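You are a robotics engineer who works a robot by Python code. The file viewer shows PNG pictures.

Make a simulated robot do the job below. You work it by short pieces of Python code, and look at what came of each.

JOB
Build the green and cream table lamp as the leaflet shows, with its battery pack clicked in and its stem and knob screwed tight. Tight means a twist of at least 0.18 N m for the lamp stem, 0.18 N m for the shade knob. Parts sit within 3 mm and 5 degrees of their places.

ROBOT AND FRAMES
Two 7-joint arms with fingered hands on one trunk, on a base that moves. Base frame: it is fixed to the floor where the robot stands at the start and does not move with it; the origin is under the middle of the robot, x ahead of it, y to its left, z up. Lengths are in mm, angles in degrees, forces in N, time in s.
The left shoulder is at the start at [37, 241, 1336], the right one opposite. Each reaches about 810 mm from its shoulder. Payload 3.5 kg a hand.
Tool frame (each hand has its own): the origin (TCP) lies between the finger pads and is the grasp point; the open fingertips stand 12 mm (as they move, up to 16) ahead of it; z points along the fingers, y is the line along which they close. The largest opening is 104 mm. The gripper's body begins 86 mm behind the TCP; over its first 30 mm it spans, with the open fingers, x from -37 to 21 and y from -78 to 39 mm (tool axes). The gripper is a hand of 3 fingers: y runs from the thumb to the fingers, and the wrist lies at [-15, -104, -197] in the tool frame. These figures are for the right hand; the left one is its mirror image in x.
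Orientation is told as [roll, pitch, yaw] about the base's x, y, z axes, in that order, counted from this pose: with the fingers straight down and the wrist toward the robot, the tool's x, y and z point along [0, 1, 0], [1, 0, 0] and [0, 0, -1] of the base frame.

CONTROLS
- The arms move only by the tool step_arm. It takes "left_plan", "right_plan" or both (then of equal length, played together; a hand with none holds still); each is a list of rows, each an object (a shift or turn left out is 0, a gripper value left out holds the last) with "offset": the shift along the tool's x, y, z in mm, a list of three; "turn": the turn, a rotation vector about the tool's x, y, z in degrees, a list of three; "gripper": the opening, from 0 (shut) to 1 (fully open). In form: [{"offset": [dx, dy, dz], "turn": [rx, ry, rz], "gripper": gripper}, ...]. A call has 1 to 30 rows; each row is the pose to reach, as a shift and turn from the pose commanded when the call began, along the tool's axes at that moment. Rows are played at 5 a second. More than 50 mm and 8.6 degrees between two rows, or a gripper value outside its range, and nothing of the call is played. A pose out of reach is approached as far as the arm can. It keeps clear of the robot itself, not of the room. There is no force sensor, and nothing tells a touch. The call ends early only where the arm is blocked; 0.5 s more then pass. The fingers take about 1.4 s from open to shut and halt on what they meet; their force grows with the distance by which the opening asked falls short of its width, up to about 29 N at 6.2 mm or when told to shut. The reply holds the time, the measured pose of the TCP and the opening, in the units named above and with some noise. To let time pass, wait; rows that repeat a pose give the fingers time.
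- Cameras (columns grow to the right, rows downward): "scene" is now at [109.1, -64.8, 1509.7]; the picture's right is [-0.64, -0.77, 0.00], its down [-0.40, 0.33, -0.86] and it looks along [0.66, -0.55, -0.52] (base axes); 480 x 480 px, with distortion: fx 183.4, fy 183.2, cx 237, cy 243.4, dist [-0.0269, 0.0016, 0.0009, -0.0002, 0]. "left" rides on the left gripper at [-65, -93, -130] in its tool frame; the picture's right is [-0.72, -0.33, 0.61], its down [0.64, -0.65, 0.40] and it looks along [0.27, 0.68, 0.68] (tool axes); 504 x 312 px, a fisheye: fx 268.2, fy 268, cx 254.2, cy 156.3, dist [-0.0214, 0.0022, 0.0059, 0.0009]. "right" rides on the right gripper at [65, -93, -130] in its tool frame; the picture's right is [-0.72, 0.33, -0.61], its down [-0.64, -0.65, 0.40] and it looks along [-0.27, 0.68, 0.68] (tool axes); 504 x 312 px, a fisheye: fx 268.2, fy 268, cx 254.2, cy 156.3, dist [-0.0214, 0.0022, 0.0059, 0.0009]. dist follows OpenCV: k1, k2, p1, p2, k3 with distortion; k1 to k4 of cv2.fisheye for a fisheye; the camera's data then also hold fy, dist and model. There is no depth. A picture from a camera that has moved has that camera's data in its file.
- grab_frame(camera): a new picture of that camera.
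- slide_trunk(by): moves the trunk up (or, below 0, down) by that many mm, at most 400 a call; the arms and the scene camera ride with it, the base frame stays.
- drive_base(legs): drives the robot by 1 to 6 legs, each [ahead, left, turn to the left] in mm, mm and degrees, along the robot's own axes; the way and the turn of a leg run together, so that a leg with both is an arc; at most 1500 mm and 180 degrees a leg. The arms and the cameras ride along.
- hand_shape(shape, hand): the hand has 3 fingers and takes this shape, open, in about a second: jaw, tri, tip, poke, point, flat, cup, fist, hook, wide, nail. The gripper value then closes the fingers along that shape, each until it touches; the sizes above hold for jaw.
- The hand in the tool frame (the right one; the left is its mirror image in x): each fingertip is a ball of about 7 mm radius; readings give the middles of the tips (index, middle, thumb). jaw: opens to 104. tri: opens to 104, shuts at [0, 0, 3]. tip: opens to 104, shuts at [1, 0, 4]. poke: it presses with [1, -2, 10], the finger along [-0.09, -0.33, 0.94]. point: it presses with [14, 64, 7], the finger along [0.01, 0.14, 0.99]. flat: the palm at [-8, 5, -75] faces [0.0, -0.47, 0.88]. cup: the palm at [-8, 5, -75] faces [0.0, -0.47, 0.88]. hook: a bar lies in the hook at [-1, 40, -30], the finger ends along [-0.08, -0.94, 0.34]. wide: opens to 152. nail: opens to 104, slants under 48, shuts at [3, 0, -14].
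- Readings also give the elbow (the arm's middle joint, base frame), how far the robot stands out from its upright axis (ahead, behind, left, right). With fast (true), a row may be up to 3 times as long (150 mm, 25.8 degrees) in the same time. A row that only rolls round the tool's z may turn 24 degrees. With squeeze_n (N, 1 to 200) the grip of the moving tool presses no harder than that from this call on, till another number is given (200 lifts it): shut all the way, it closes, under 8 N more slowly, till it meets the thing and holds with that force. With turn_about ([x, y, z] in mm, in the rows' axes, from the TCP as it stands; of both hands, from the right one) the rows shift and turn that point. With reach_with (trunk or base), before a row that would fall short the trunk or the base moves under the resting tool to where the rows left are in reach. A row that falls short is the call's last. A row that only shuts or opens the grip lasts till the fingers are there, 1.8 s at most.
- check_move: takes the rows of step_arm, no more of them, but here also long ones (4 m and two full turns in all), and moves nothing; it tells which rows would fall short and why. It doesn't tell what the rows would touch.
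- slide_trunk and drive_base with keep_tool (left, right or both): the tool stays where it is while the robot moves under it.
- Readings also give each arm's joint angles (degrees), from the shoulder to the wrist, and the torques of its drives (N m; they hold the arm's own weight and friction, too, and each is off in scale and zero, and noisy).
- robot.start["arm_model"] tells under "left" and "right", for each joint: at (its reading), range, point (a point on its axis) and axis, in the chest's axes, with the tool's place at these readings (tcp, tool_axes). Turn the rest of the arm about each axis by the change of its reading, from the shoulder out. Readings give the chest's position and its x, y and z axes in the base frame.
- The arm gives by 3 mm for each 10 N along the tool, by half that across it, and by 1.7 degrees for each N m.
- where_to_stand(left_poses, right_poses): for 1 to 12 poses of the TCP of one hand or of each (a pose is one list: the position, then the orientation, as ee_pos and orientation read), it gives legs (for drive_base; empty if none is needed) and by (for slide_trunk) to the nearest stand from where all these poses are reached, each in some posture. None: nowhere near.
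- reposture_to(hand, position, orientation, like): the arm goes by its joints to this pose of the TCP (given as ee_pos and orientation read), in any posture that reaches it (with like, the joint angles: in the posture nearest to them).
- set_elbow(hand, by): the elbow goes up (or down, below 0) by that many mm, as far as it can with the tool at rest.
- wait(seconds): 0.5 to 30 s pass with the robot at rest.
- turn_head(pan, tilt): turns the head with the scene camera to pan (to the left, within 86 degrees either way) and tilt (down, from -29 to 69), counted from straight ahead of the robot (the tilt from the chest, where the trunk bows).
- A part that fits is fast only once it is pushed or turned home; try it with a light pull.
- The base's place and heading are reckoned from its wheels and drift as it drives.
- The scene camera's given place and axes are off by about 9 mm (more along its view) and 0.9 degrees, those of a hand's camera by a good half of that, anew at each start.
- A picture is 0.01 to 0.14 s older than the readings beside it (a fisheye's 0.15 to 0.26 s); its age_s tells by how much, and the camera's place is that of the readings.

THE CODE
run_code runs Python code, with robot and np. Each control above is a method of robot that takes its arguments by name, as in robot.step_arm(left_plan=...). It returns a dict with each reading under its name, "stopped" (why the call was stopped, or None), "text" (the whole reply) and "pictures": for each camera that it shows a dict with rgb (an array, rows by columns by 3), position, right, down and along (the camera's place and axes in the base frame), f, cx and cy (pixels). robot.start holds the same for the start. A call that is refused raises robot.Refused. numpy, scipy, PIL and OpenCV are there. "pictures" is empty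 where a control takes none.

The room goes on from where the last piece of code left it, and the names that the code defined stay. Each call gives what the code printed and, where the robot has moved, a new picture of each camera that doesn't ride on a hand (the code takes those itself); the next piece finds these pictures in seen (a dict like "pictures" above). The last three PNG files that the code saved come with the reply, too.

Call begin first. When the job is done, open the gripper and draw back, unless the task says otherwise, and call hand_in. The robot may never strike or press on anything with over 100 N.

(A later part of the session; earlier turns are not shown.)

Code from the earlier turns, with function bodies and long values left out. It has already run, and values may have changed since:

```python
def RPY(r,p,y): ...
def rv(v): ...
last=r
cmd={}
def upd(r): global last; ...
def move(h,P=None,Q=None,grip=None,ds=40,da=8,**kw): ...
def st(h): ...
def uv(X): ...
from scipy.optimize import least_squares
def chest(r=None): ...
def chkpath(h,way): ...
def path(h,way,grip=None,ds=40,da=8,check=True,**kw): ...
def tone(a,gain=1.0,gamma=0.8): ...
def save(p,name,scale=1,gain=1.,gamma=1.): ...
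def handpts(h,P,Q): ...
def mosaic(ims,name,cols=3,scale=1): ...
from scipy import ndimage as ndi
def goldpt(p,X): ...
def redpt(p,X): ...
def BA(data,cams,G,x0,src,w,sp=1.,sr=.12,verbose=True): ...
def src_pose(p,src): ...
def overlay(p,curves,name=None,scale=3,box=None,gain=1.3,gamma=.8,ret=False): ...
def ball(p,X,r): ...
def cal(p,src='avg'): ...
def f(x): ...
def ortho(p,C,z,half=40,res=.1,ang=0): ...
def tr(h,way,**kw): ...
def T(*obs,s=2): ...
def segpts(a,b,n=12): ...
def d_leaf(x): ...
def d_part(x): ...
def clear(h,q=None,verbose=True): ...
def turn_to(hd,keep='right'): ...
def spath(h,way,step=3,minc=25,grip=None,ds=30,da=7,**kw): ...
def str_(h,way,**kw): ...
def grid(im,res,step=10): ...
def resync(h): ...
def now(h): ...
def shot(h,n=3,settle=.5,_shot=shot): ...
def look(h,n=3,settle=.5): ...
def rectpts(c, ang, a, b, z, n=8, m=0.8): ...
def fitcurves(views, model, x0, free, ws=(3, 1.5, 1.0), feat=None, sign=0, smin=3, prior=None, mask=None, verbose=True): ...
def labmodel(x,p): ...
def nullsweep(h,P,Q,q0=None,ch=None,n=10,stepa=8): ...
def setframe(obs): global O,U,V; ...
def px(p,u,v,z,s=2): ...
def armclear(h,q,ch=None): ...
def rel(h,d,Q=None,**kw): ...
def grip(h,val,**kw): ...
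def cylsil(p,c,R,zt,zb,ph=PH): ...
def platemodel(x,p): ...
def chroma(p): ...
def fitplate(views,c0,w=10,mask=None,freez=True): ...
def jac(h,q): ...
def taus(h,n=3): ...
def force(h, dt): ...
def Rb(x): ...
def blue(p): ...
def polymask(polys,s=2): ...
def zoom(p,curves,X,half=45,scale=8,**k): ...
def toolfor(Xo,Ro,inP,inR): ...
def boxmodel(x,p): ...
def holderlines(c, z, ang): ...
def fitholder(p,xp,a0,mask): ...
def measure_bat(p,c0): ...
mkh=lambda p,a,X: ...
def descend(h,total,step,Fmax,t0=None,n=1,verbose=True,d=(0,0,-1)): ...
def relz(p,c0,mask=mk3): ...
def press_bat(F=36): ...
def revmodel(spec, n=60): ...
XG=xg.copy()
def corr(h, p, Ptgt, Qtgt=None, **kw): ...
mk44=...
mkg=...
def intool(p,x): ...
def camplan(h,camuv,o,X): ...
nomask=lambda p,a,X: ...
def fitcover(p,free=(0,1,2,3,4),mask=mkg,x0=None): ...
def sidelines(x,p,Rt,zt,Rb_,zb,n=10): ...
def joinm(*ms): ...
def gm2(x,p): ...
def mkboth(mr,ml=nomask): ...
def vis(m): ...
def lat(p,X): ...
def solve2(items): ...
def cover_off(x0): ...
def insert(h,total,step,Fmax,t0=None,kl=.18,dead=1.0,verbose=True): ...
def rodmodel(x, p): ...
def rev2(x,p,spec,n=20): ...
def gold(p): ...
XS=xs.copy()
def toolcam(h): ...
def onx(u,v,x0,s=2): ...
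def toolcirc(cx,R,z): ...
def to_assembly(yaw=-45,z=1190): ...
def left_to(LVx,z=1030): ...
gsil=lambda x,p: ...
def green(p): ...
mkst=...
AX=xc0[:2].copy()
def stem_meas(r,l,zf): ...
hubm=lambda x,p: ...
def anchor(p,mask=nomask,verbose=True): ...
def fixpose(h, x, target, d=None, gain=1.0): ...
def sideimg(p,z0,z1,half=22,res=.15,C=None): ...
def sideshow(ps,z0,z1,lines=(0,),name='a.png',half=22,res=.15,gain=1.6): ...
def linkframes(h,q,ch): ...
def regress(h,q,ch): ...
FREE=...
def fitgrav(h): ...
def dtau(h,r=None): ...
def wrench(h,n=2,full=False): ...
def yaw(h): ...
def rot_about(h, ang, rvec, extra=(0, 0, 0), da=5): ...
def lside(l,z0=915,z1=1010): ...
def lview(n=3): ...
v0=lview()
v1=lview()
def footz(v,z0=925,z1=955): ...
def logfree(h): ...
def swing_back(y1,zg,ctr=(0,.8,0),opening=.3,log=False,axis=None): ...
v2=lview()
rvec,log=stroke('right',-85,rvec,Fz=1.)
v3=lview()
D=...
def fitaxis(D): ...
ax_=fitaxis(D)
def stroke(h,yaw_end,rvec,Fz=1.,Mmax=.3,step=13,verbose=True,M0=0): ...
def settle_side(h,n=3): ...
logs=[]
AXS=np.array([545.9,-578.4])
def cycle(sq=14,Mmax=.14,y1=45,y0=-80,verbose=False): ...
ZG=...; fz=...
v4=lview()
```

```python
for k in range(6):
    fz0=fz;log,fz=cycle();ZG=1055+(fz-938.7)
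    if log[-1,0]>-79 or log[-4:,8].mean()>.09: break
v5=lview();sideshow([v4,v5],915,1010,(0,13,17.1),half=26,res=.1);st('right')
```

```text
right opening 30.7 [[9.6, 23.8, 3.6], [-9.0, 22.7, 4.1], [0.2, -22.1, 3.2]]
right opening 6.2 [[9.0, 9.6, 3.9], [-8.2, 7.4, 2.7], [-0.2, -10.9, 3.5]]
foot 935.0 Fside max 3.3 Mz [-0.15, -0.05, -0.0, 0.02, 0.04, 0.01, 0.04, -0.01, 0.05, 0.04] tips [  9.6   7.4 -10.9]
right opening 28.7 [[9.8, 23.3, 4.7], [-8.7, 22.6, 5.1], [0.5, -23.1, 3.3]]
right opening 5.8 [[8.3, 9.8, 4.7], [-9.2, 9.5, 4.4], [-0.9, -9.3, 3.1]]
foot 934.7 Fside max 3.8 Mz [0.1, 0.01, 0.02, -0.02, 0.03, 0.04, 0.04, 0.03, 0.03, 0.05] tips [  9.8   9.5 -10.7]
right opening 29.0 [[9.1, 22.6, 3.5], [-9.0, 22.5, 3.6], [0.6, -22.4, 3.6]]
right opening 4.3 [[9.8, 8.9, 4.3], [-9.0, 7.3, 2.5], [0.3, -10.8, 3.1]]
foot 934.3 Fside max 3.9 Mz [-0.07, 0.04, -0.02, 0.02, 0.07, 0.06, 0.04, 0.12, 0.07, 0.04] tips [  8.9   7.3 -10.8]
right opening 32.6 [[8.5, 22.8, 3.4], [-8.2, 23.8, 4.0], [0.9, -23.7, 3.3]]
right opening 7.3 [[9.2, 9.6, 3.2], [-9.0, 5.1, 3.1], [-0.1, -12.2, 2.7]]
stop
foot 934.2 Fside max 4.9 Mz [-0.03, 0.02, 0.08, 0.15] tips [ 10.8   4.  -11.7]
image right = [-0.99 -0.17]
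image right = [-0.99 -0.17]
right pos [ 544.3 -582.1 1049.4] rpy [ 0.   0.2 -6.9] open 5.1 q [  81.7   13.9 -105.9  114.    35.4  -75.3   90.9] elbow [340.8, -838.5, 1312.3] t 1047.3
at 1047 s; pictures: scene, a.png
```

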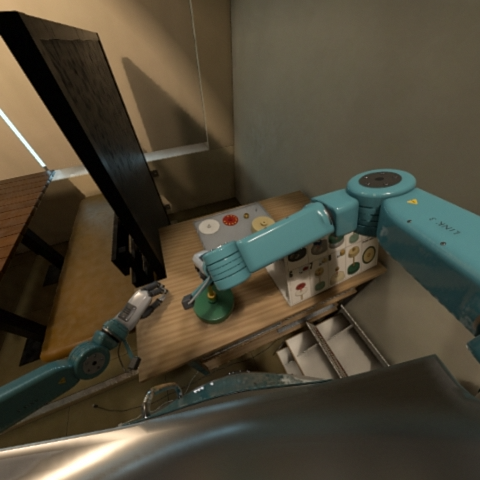

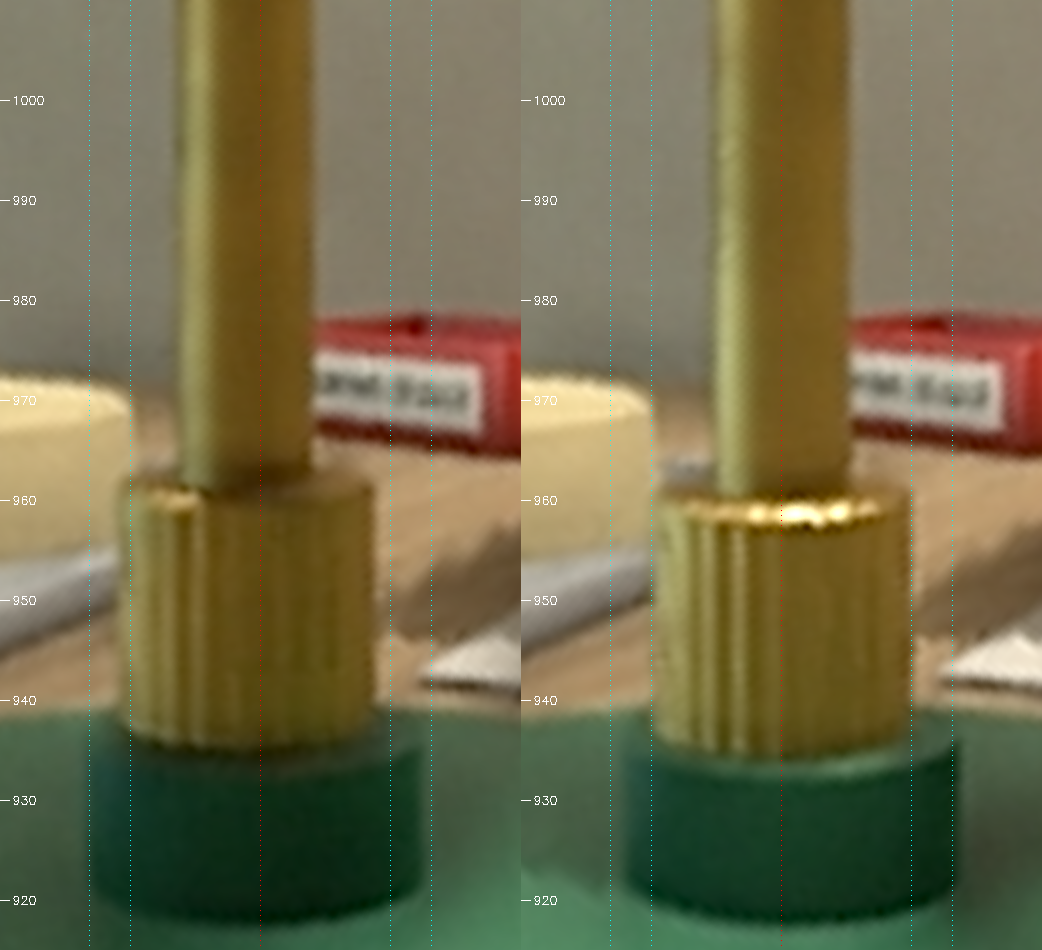

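```python
grip('right',.35);upd(robot.wait(seconds=.5));resync('right');resync('left')
def findaxis(mask=mkst):
    r=look('right',4)
    x,_=fitcurves([r],gsil,np.r_[AX,937,0,0,XG[5:]],[0,1,2],ws=(6,3,1.5),feat=green,sign=-1,mask=mask,smin=3,verbose=False)
    x,_=fitcurves([r],gsil,x,[0,1,2],ws=(1.2,1),mask=mask,smin=2);return r,x
r,x=findaxis();AX=x[:2].copy();print(AX);overlay(r,[vis(gsil(x,r))],'a.png',2,gain=1.4)
upd(robot.hand_shape(shape='poke',hand='left'));print(last['left_fingertips'],last['left_opening'])
Ql=RPY(0,-30,-85);hd=rv([0,0,-85])[:,0]
Pc=np.r_[AX,923.5]-50*hd;Pl=Pc-Ql@[-1,-2,10]
print(uv(Pl),[uv(a).round() for a in handpts('left',Pl,Ql)])
print(chkpath('left',[(Pl-70*hd+[0,0,35],Ql),(Pl-10*hd+[0,0,20],Ql),(Pl,Ql)]))
```

```text
right opening 34.9 [[9.0, 25.2, 3.3], [-8.5, 26.0, 3.3], [0.0, -27.3, 3.2]]
fit [543.79, -579.13, 935.11, 0.0, 0.0, 69.62, -15.86, -52.23, 17.13, 4.49] sd [0.07, 0.06, 0.19] n 92 med 0.14 inl 0.95
[ 543.79 -579.13]
[[-0.9, 11.9, 5.6], [8.9, -3.1, -43.9], [-35.7, 40.6, -31.5]] 0.0
[ 122.52 -221.52  933.16] [array([ 138., -281.,  959.]), array([ 154., -275.,  959.]), array([ 104., -172.,  893.]), array([ 123., -222.,  933.]), array([ 135., -255., 1011.]), array([  92., -138.,  951.]), array([  12., -107.,  999.]), array([  72.,  -39., 1052.])]
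every row is in reach
at 1051 s; pictures: scene, a.png
```

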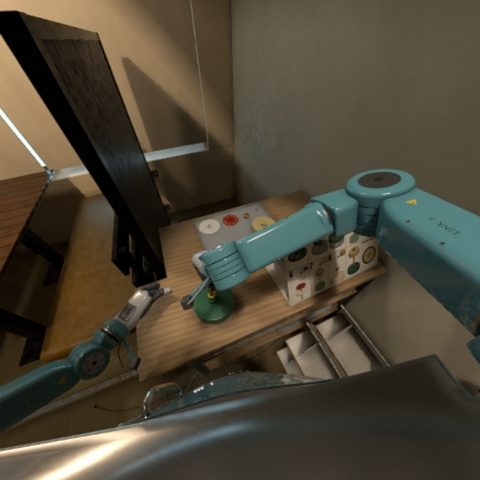

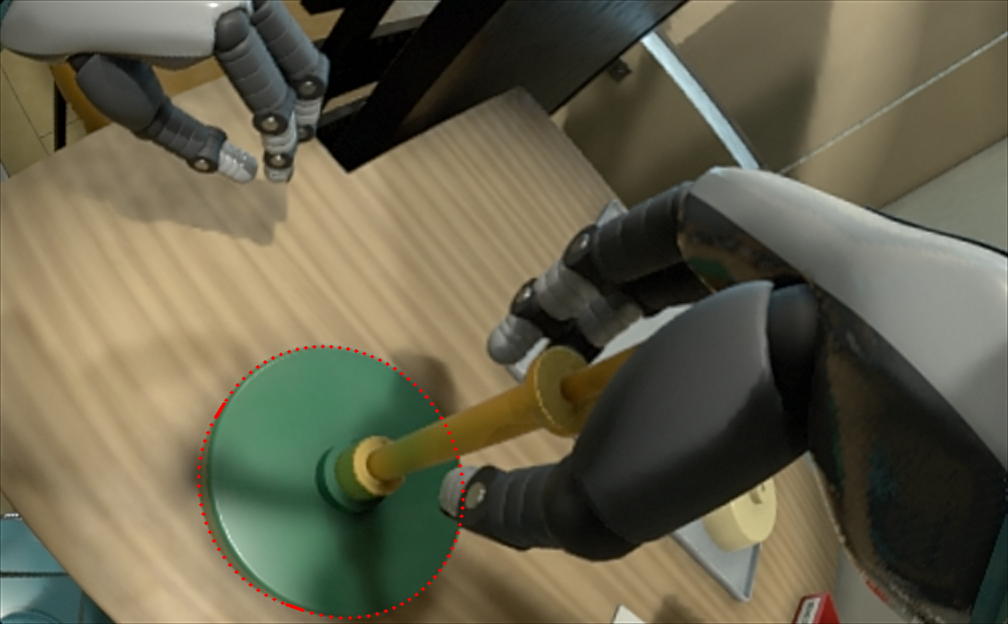

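```python
upd(robot.wait(seconds=1.5));print(last['left_fingertips'],last['left_opening'],last['left_shape'])
r=look('right');l=look('left');save(r,'a.png',2,1.3,.8);save(l,'b.png',2,1.3,.8)
```

```text
[[-0.5, 13.0, 6.7], [8.0, -3.9, -47.3], [-35.5, 39.3, -30.6]] 0.0 poke
at 1054 s; pictures: scene, a.png, b.png
```

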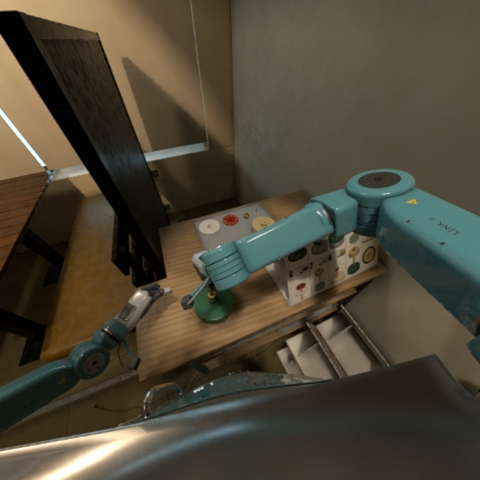

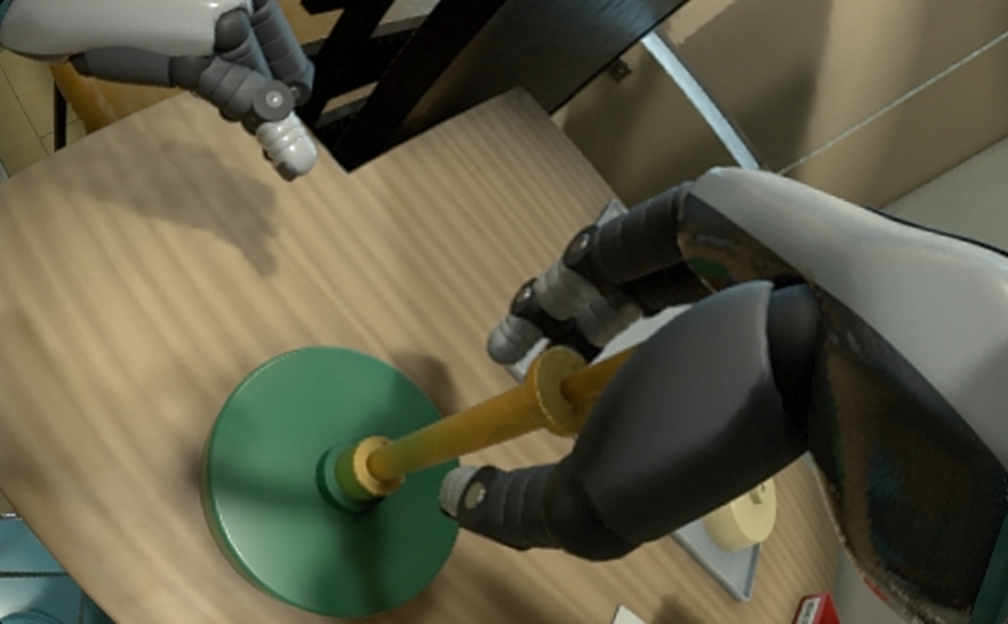

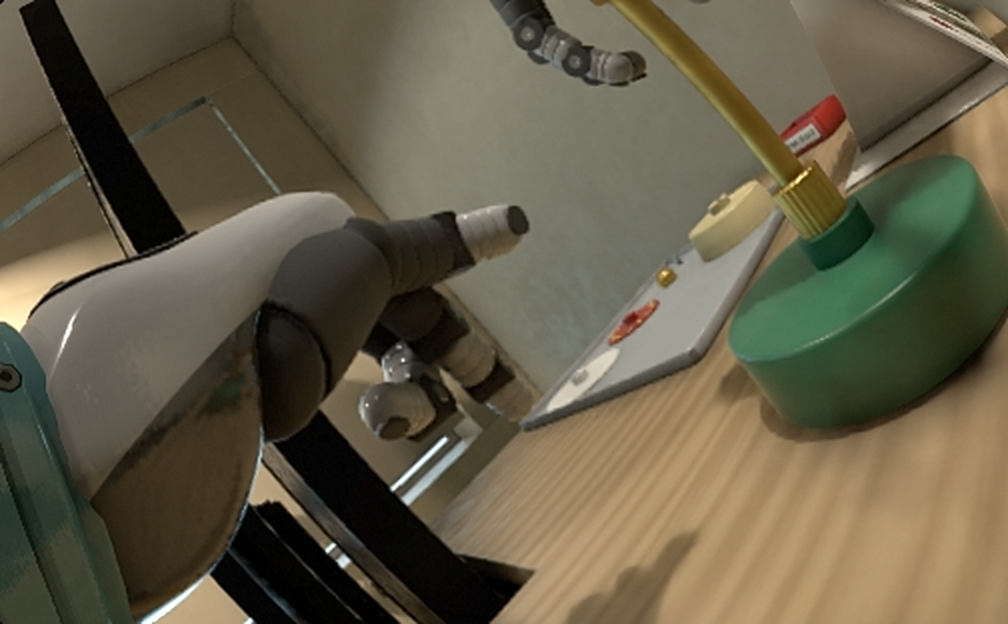

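```python
grip('left',0,squeeze_n=200);upd(robot.wait(seconds=1.5));print(last['left_fingertips'],last['left_opening'],last['left_shape'])
r=look('right');l=look('left');mosaic([tone(r['rgb'],1.3),tone(l['rgb'],1.3)],'a.png',2,1.7)
```

```text
left opening 0.0 [[-0.3, 12.1, 5.8], [8.0, -3.9, -47.3], [-34.8, 39.2, -30.0]]
[[-0.3, 12.1, 5.8], [8.0, -3.9, -47.3], [-34.8, 39.2, -30.0]] 0.0 poke
at 1057 s; pictures: scene, a.png
```

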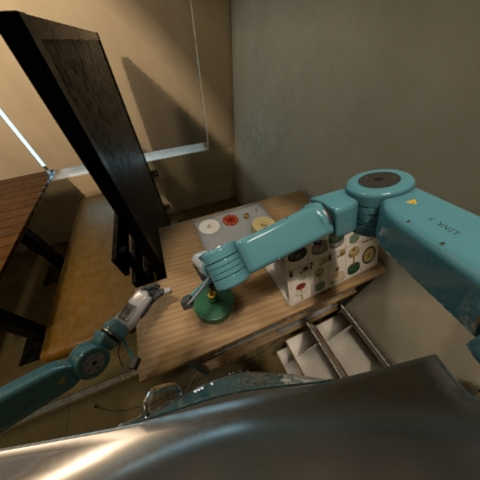

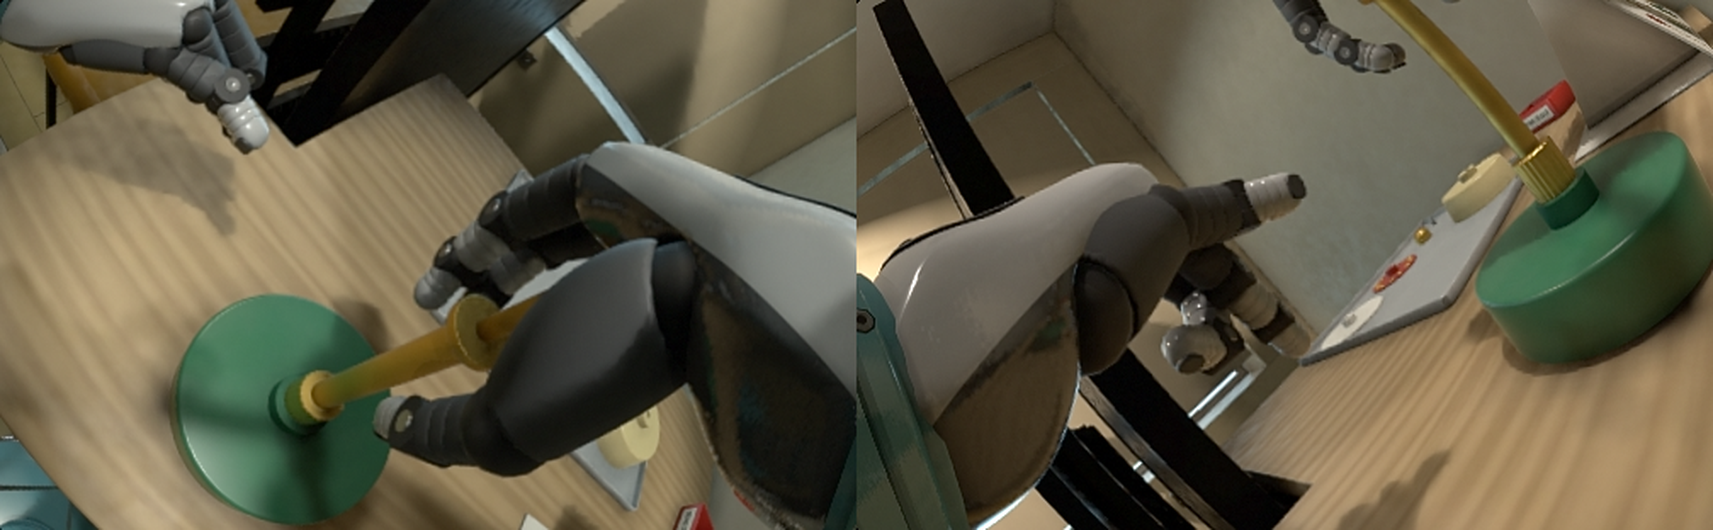

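```python
upd(robot.hand_shape(shape='jaw',hand='left'));upd(robot.wait(seconds=1.5));print(last['left_fingertips'],last['left_opening'])
upd(robot.hand_shape(shape='poke',hand='left'));upd(robot.wait(seconds=1.5));print(last['left_fingertips'],last['left_opening'])
r=look('right');l=look('left');mosaic([tone(r['rgb'],1.3),tone(l['rgb'],1.3)],'a.png',2,1.7)
```

```text
[[2.1, 60.0, 1.6], [12.1, 58.3, 3.6], [-16.0, 45.4, -40.0]] 45.3
[[-1.4, 0.0, 2.5], [9.2, -3.6, -46.7], [-6.5, -3.3, -41.2]] 0.3
at 1064 s; pictures: scene, a.png
```

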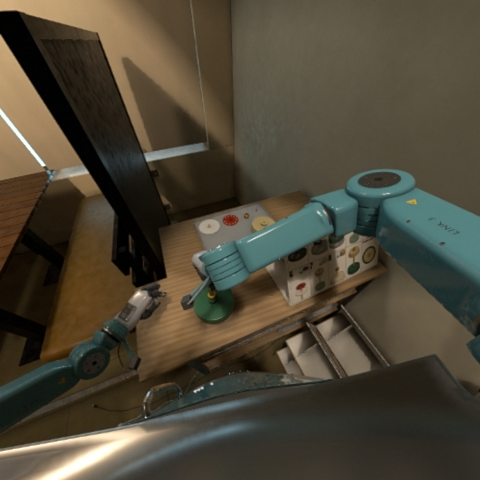

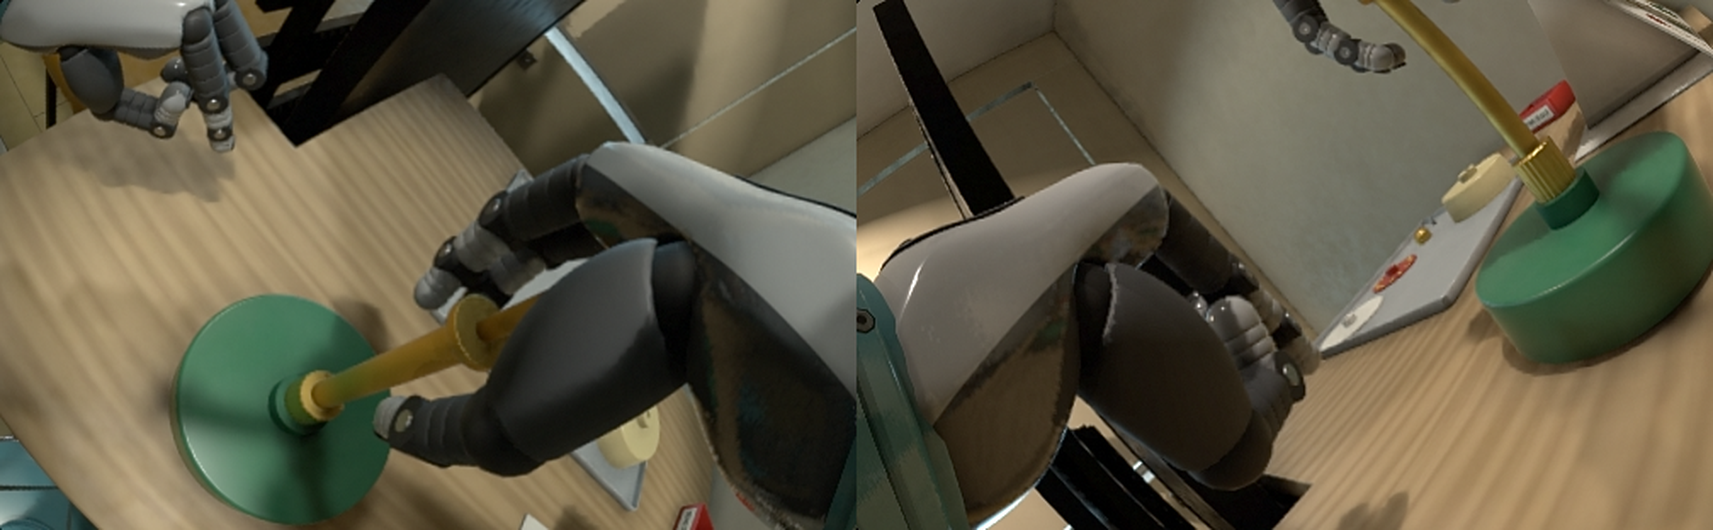

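```python
resync('left')
Pl=Pc-Ql@[-1.4,0,2.5]+[0,0,7]
path('left',[(Pl-70*hd+[0,0,35],Ql),(Pl-12*hd+[0,0,16],Ql)],ds=15,da=4)
l=look('left');r=look('right');save(r,'a.png',2,1.3,.8);save(l,'b.png',2,1.3,.8)
corr('left',l,Pl+[0,0,6],Ql,ds=5)
tl0=taus('left');dl,F=descend('left',18,1.5,17,tl0);print(last['left_fingertips'])
r=look('right');save(r,'c.png',2,1.3,.8)
```

```text
moved 1.5 cmdz 936.8 pos [ 541.39 -526.81  936.78] F [-0.    0.77  0.44] t7 0.00
moved 3.0 cmdz 935.3 pos [ 540.92 -526.92  934.57] F [-0.03  0.91  0.52] t7 0.00
moved 4.5 cmdz 933.8 pos [ 540.17 -526.24  933.73] F [-0.02 -0.19 -0.16] t7 0.00
moved 6.0 cmdz 932.3 pos [ 540.53 -526.88  933.04] F [-0.13  0.29  0.21] t7 0.00
moved 7.5 cmdz 930.8 pos [ 541.62 -526.95  931.22] F [ 0.1  -0.77  0.26] t7 0.00
moved 9.0 cmdz 929.3 pos [ 541.2  -526.78  930.75] F [0.46 0.51 3.06] t7 -0.04
moved 10.5 cmdz 927.8 pos [ 541.43 -528.03  931.01] F [-0.04 -0.    6.17] t7 -0.12
moved 12.0 cmdz 926.3 pos [ 543.59 -529.65  933.65] F [ 1.81 -0.35 10.54] t7 -0.19
moved 13.5 cmdz 924.8 pos [ 539.84 -528.65  933.4 ] F [-0.9  -0.15 11.28] t7 -0.29
moved 15.0 cmdz 923.3 pos [ 540.61 -528.54  932.69] F [-2.09 -0.7  13.61] t7 -0.39
moved 16.5 cmdz 921.8 pos [ 540.79 -528.27  932.92] F [-1.89  1.56 17.66] t7 -0.46
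[[-3.2, -6.9, -0.2], [9.2, -3.6, -46.7], [-6.5, -3.3, -41.2]]
at 1083 s; pictures: scene, a.png, b.png, c.png
```

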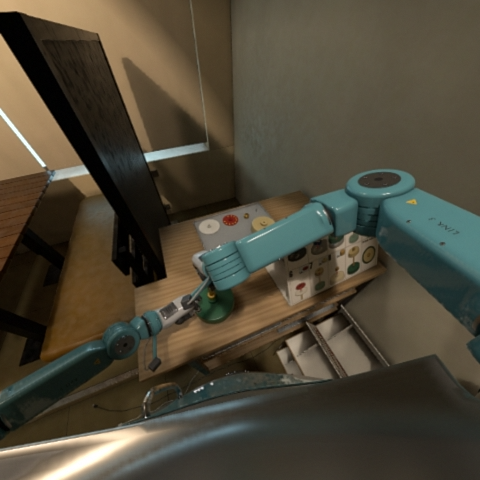

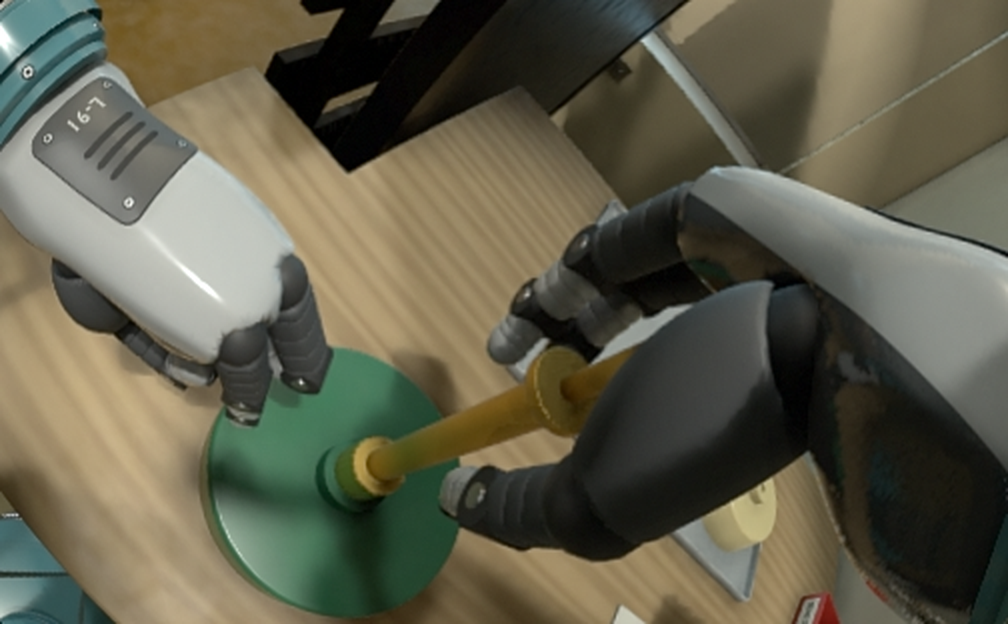

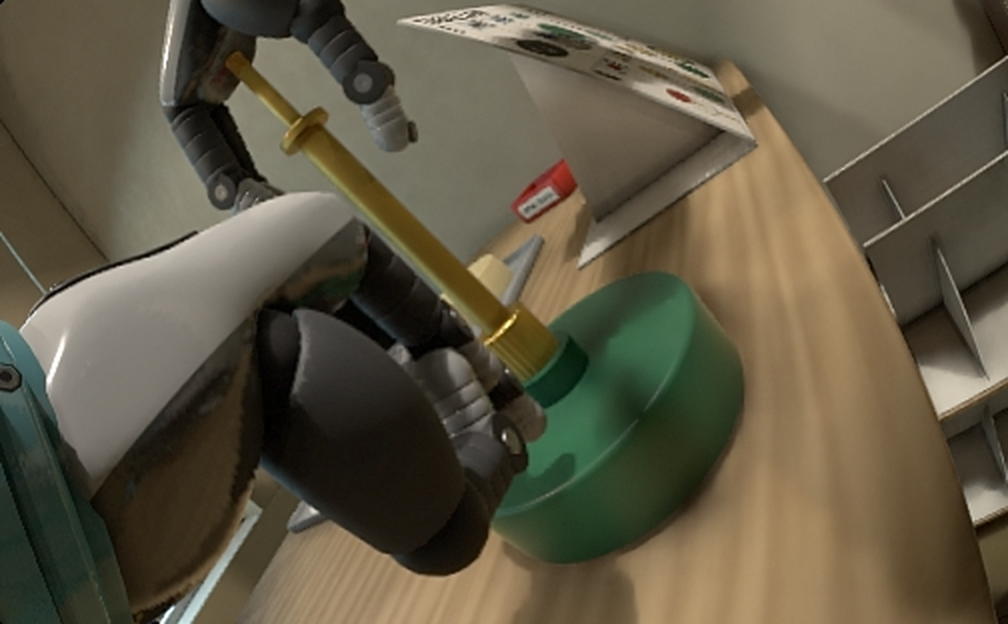

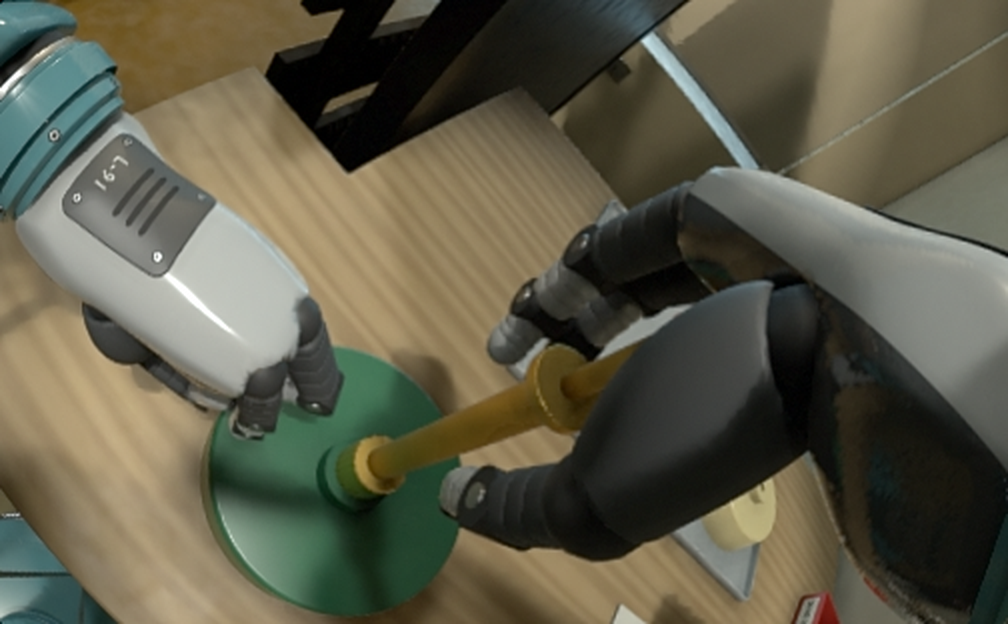

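```python
AXS=AX+[1.2,0.3];ZG=1050.5
swing_back(30,ZG,ctr=(1.0,1.2,0));fitgrav('right');w0=wrench('right',3);print('free',w0)
r=look('right',4)
x,_=fitcurves([r],rodmodel,np.r_[AX,937,0,0,13,24,6.9,XS[8:]],[0,1],ws=(3,2,1.5,1),feat=gold,sign=-1,smin=5,mask=mkg);P,Q=r['pose'];print('stem in tool',Q.T@(np.r_[x[:2],P[2]]-P))
overlay(r,[vis(rodmodel(x,r))],'a.png',4,(140,120,380,312),gain=1.6)
rvec=cmd['right'][1]@[-.2,1.5,0];rvec[2]=0
grip('right',0,squeeze_n=200);w=settle_side('right');print(w,last['right_fingertips'])
rvec,log=stroke('right',-20,rvec,Mmax=.3,step=5)
print(last['right_fingertips'],wrench('right',3),force('left',taus('left',2)-tl0))
```

```text
right opening 31.4 [[9.3, 21.8, 3.7], [-8.9, 22.4, 3.8], [0.0, -23.3, 3.3]]
right 48 res [0.193, 0.32, 0.048, 0.103, 0.018, 0.019, 0.021] scale [0.03, -0.084, 0.017, 0.025, 0.017, -0.048, 0.005] zero [-0.26, 0.68, -0.0, 0.49, 0.05, -0.15, -0.06]
free [ 0.01 -0.08  0.05  0.01  0.01  0.02]
fit [545.73, -579.92, 937.0, 0.0, 0.0, 13.0, 24.0, 6.9, 135.06, 138.26, 11.71, 3.37, 184.71] sd [0.13, 0.05] n 38 med 0.16 inl 0.79
stem in tool [-0.91  0.74 -0.  ]
right opening 6.8 [[8.9, 7.3, 3.8], [-8.6, 9.2, 3.5], [0.1, -10.4, 2.7]]
[-3.4  -5.73 -0.37  0.02  0.15  0.25] [[10.5, 5.6, 2.8], [-10.2, -0.5, 1.3], [0.7, -3.1, 1.0]]
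yaw 25 pos [ 539.3 -584.4 1048.7] F [-3.6 -1.6 -5.2] M [-0.13 -0.02  0.42]
stop
[[8.9, 4.9, 2.5], [-10.8, -0.2, 1.5], [0.7, -3.1, 1.0]] [-3.87 -2.69 -4.93 -0.14  0.02  0.36] [ 0.34  1.87 16.63]
at 1099 s; pictures: scene, a.png
```

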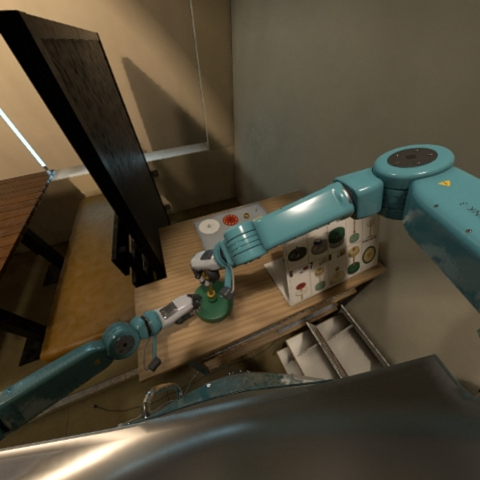

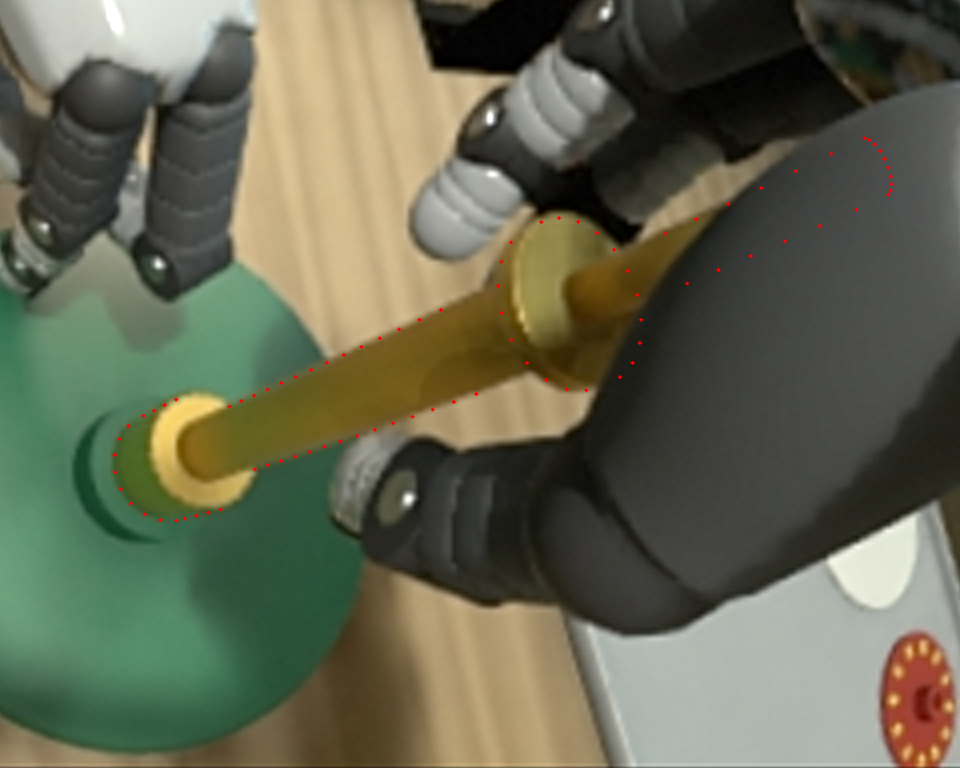

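```python
ra_=look('right');grip('right',.4,squeeze_n=20);upd(robot.wait(seconds=1));print(last['right_fingertips'],wrench('right'));resync('right')
r=look('right',4);l=look('left')
x,_=fitcurves([r],rodmodel,np.r_[AX,937,0,0,13,24,6.9,XS[8:]],[0,1],ws=(6,3,2,1.5,1),feat=gold,sign=-1,smin=5,mask=mkg);P,Q=r['pose'];print('stem in tool',Q.T@(np.r_[x[:2],P[2]]-P))
mosaic([overlay(ra_,[],scale=4,box=(140,120,360,312),gain=1.6,ret=True),overlay(r,[vis(rodmodel(x,r))],scale=4,box=(140,120,360,312),gain=1.6,ret=True)],'a.png',2)
save(l,'b.png',2,1.3,.8)
```

```text
right opening 43.1 [[9.0, 28.3, 3.5], [-9.0, 28.3, 3.2], [0.0, -29.1, 4.0]]
[[9.0, 28.3, 3.5], [-9.0, 28.3, 3.2], [0.0, -29.1, 4.0]] [-0.15 -0.15  0.08  0.02  0.01  0.03]
fit [547.78, -580.93, 937.0, 0.0, 0.0, 13.0, 24.0, 6.9, 135.06, 138.26, 11.71, 3.37, 184.71] sd [0.12, 0.06] n 43 med 0.2 inl 0.67
stem in tool [-0.53  8.23  0.01]
at 1104 s; pictures: scene, a.png, b.png
```

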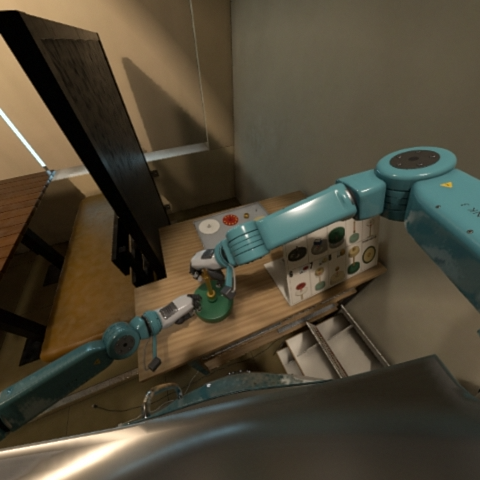

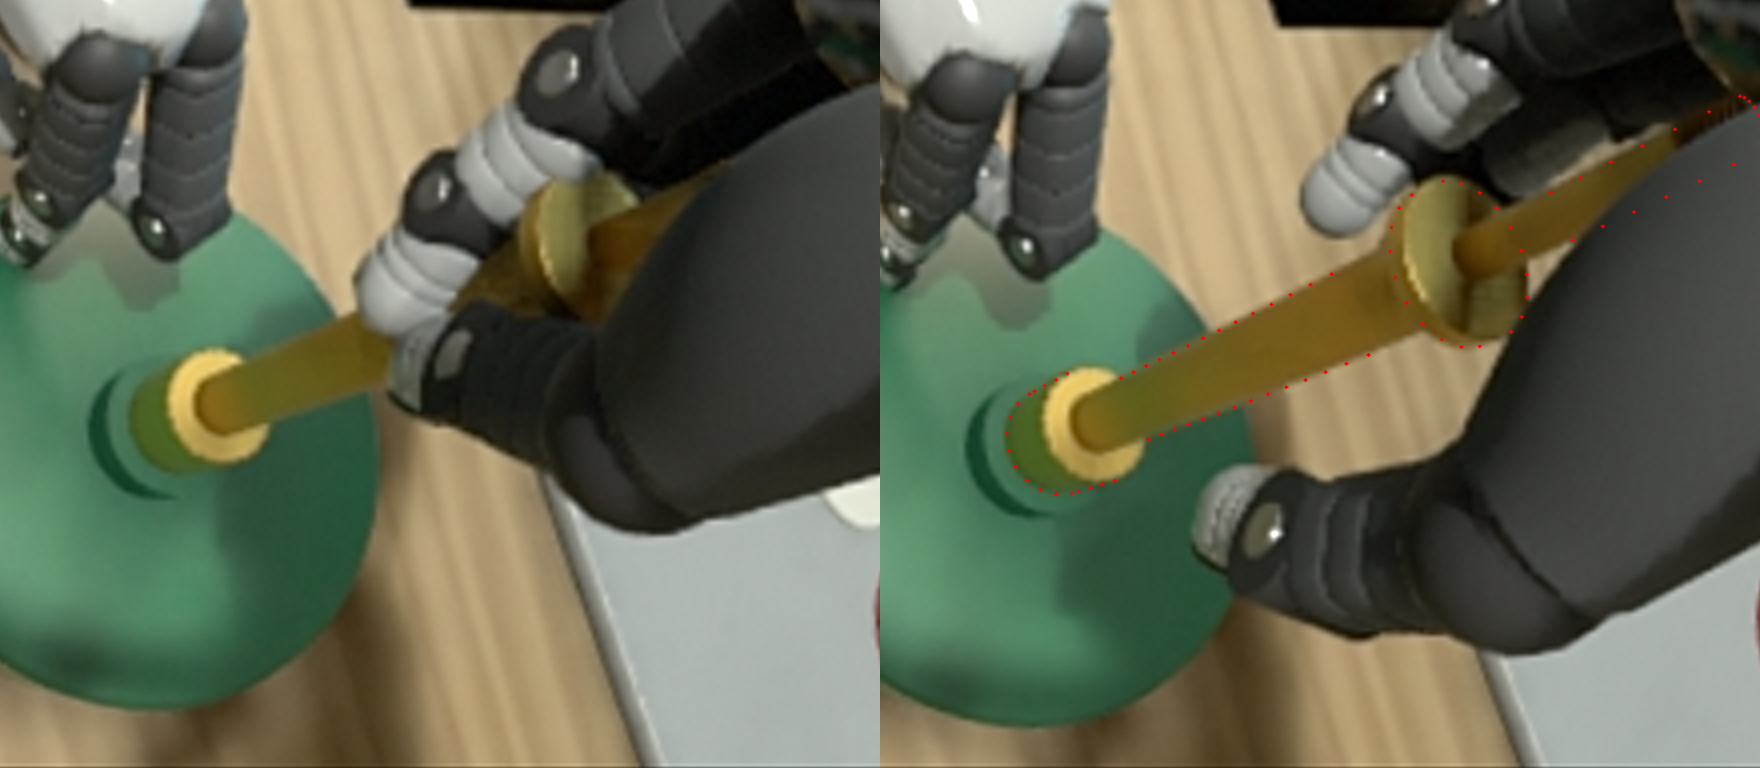

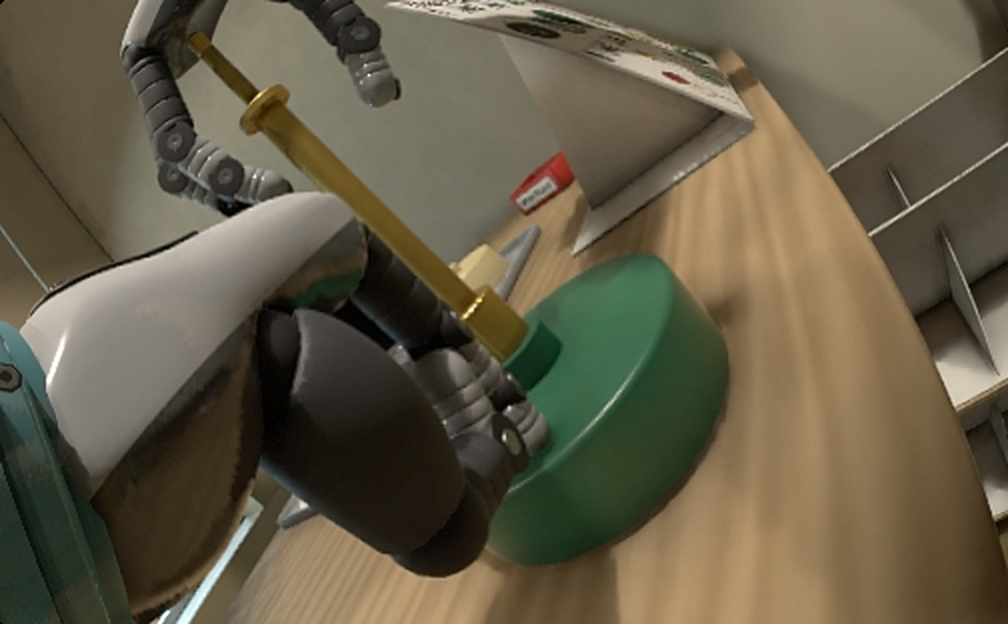

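```python
Qy=RPY(0,0,30);corr('right',r,np.r_[546.6,-580.3,1077]-Qy@[0,1,0],Qy,ds=8)
r=look('right',4);l=look('left',4)
colm=lambda x,p:joinm(rev2(x,p,[(11.7,138.26,11.7,135.06)],40),sidelines(x,p,6.9,120,6.9,60,10),sidelines(x,p,3.3,175,3.3,150,6))
mkl2=polymask([[(0,330),(130,250),(230,200),(340,185),(380,230),(560,440),(480,600),(0,624)]])
x,_=fitcurves([r,l],colm,np.r_[546.6,-580.3,937,0,0],[0,1,2],ws=(5,3,2,1.5,1),feat=gold,sign=-1,smin=5,mask=mkboth(mk44,mkl2));P,Q=r['pose'];cin=Q.T@(x[:3]+[0,0,136.6]-P);print('collar in tool',cin)
mosaic([overlay(r,[vis(colm(x,r))],scale=5,box=(190,130,340,280),gain=1.6,ret=True),overlay(l,[vis(colm(x,l))],scale=5,box=(60,0,210,150),gain=1.6,ret=True)],'a.png',2)
```

```text
fit [549.55, -580.92, 934.64, 0.0, 0.0] sd [0.06, 0.05, 0.11] n 106 med 0.31 inl 0.68
collar in tool [-2.58  2.38  4.88]
at 1107 s; pictures: scene, a.png
```

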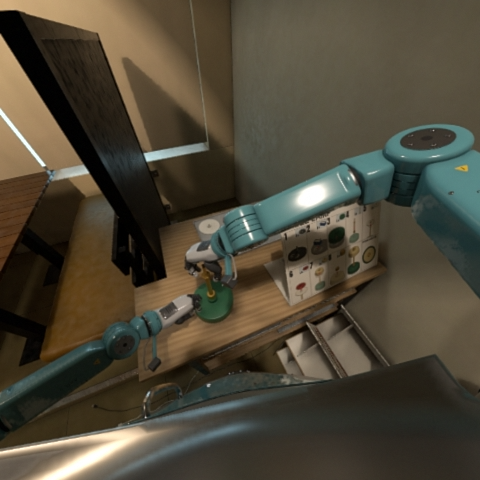

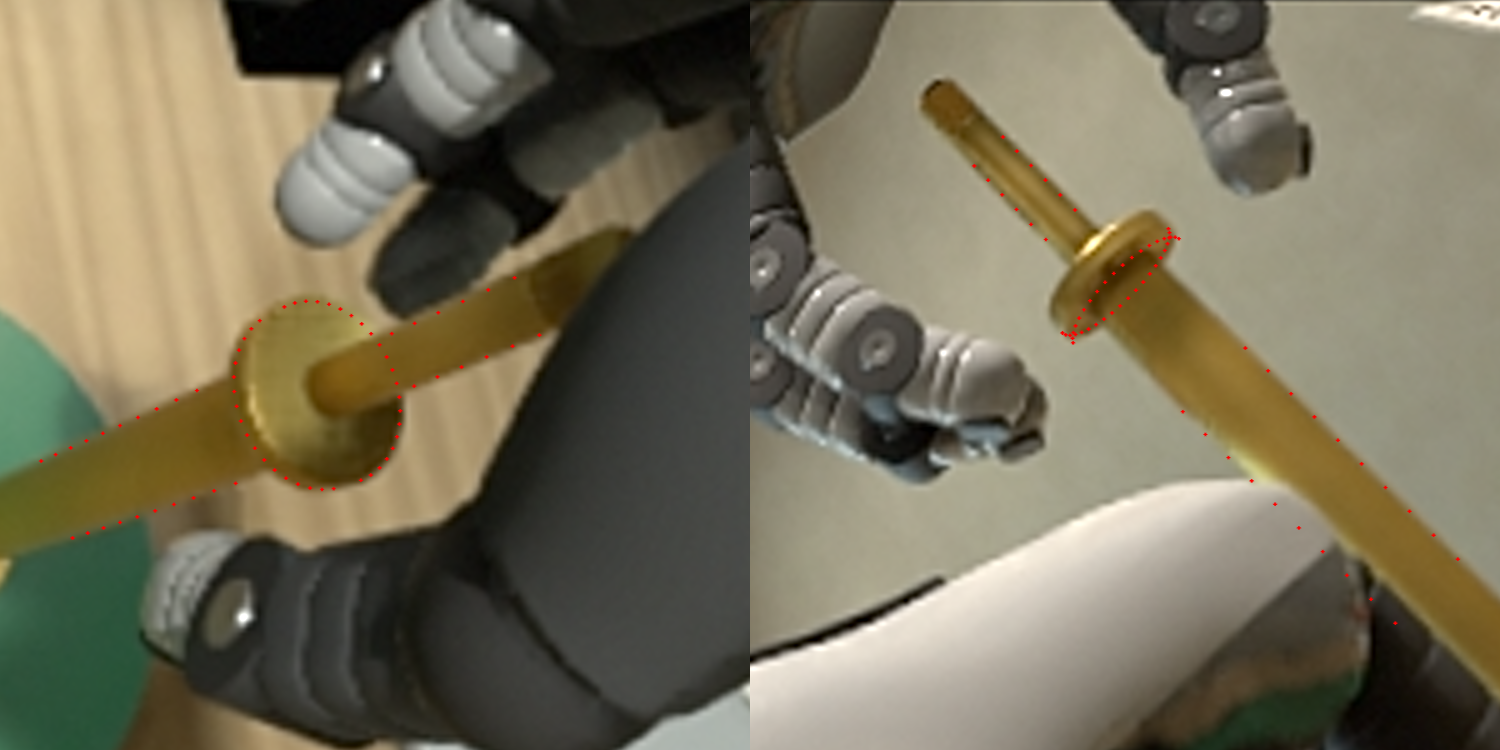

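```python
rel('right',Qy@[-1.2,0,-.5]);w0=wrench('right',3);print('free',w0)
grip('right',0,squeeze_n=7);upd(robot.wait(seconds=1));print(last['right_fingertips'],wrench('right'))
r=look('right',3);l=look('left',3)
mosaic([overlay(r,[],scale=5,box=(190,130,340,280),gain=1.6,ret=True),overlay(l,[],scale=5,box=(60,0,210,150),gain=1.6,ret=True)],'a.png',2)
```

```text
free [-0.13 -0.03  0.11 -0.01 -0.01 -0.03]
right opening 16.6 [[9.0, 16.4, 3.8], [-8.1, 16.1, 3.5], [-0.3, -17.1, 3.7]]
[[10.5, 14.9, 4.1], [-8.4, 15.3, 3.8], [0.9, -15.7, 2.9]] [ 1.7   0.71 -0.32  0.02 -0.01  0.  ]
at 1114 s; pictures: scene, a.png
```

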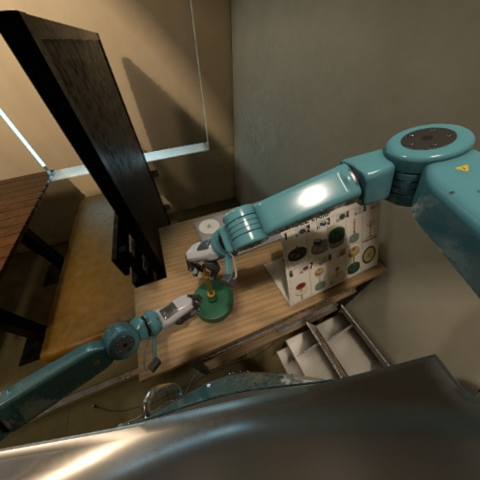

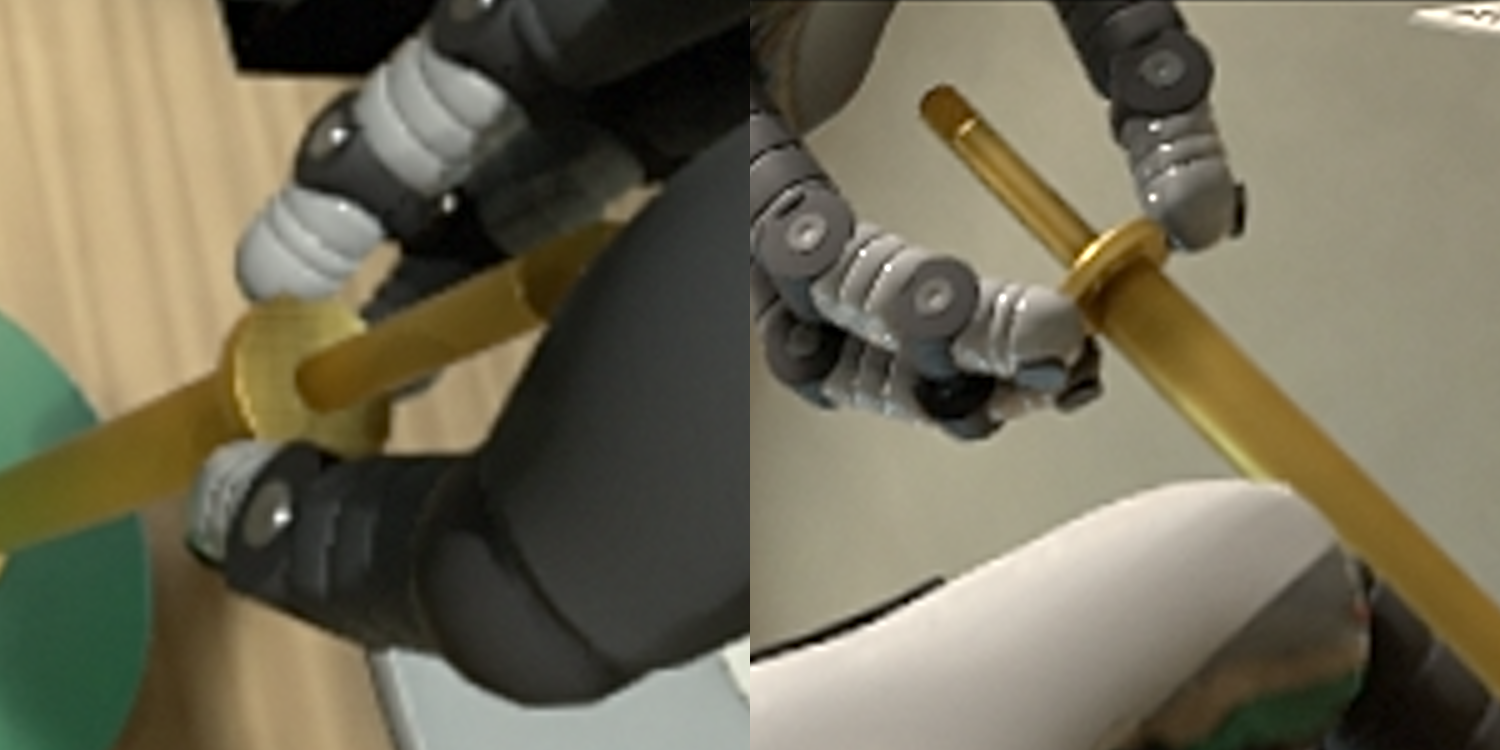

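```python
grip('right',0,squeeze_n=20);upd(robot.wait(seconds=1));w=settle_side('right',4);print(w,last['right_fingertips'])
rvec=cmd['right'][1]@[0.3,1.0,0];rvec[2]=0
rvec,log=stroke('right',-25,rvec,Fz=0,Mmax=.29,step=4)
print(last['right_fingertips'],wrench('right',3),force('left',taus('left',2)-tl0))
r=look('right',3);l=look('left',3)
mosaic([overlay(r,[],scale=4,box=(120,100,340,290),gain=1.6,ret=True),overlay(l,[],scale=4,box=(70,0,290,190),gain=1.6,ret=True)],'a.png',2)
```

```text
right opening 17.0 [[8.6, 15.5, 4.1], [-8.4, 15.3, 3.8], [-0.2, -15.9, 2.4]]
[ 0.68  0.22  1.01 -0.01 -0.02 -0.06] [[9.9, 14.1, 3.8], [-9.2, 13.8, 3.1], [0.0, -15.8, 2.9]]
yaw 26 pos [ 547.2 -578.9 1077.1] F [1.1 1.2 1.7] M [-0.04 -0.1  -0.06]
yaw 22 pos [ 547.1 -579.2 1076.5] F [-2.   1.8 -0.9] M [-0.05 -0.02  0.04]
yaw 18 pos [ 547.1 -578.8 1076.8] F [-0.   1.6 -0.8] M [ 0.02 -0.01  0.14]
yaw 14 pos [ 546.4 -580.  1075.8] F [ 0.7 -2.5 -0.7] M [-0.01 -0.01  0.1 ]
yaw 10 pos [ 548.5 -575.3 1077.3] F [7.8 7.4 0.4] M [-0.01 -0.07 -0.04]
stop
[[9.0, 8.3, 3.2], [-8.2, 12.7, 3.8], [12.7, -0.3, -3.0]] [6.68 7.47 1.26 0.03 0.   0.05] [-1.62  0.62 17.37]
at 1130 s; pictures: scene, a.png
```

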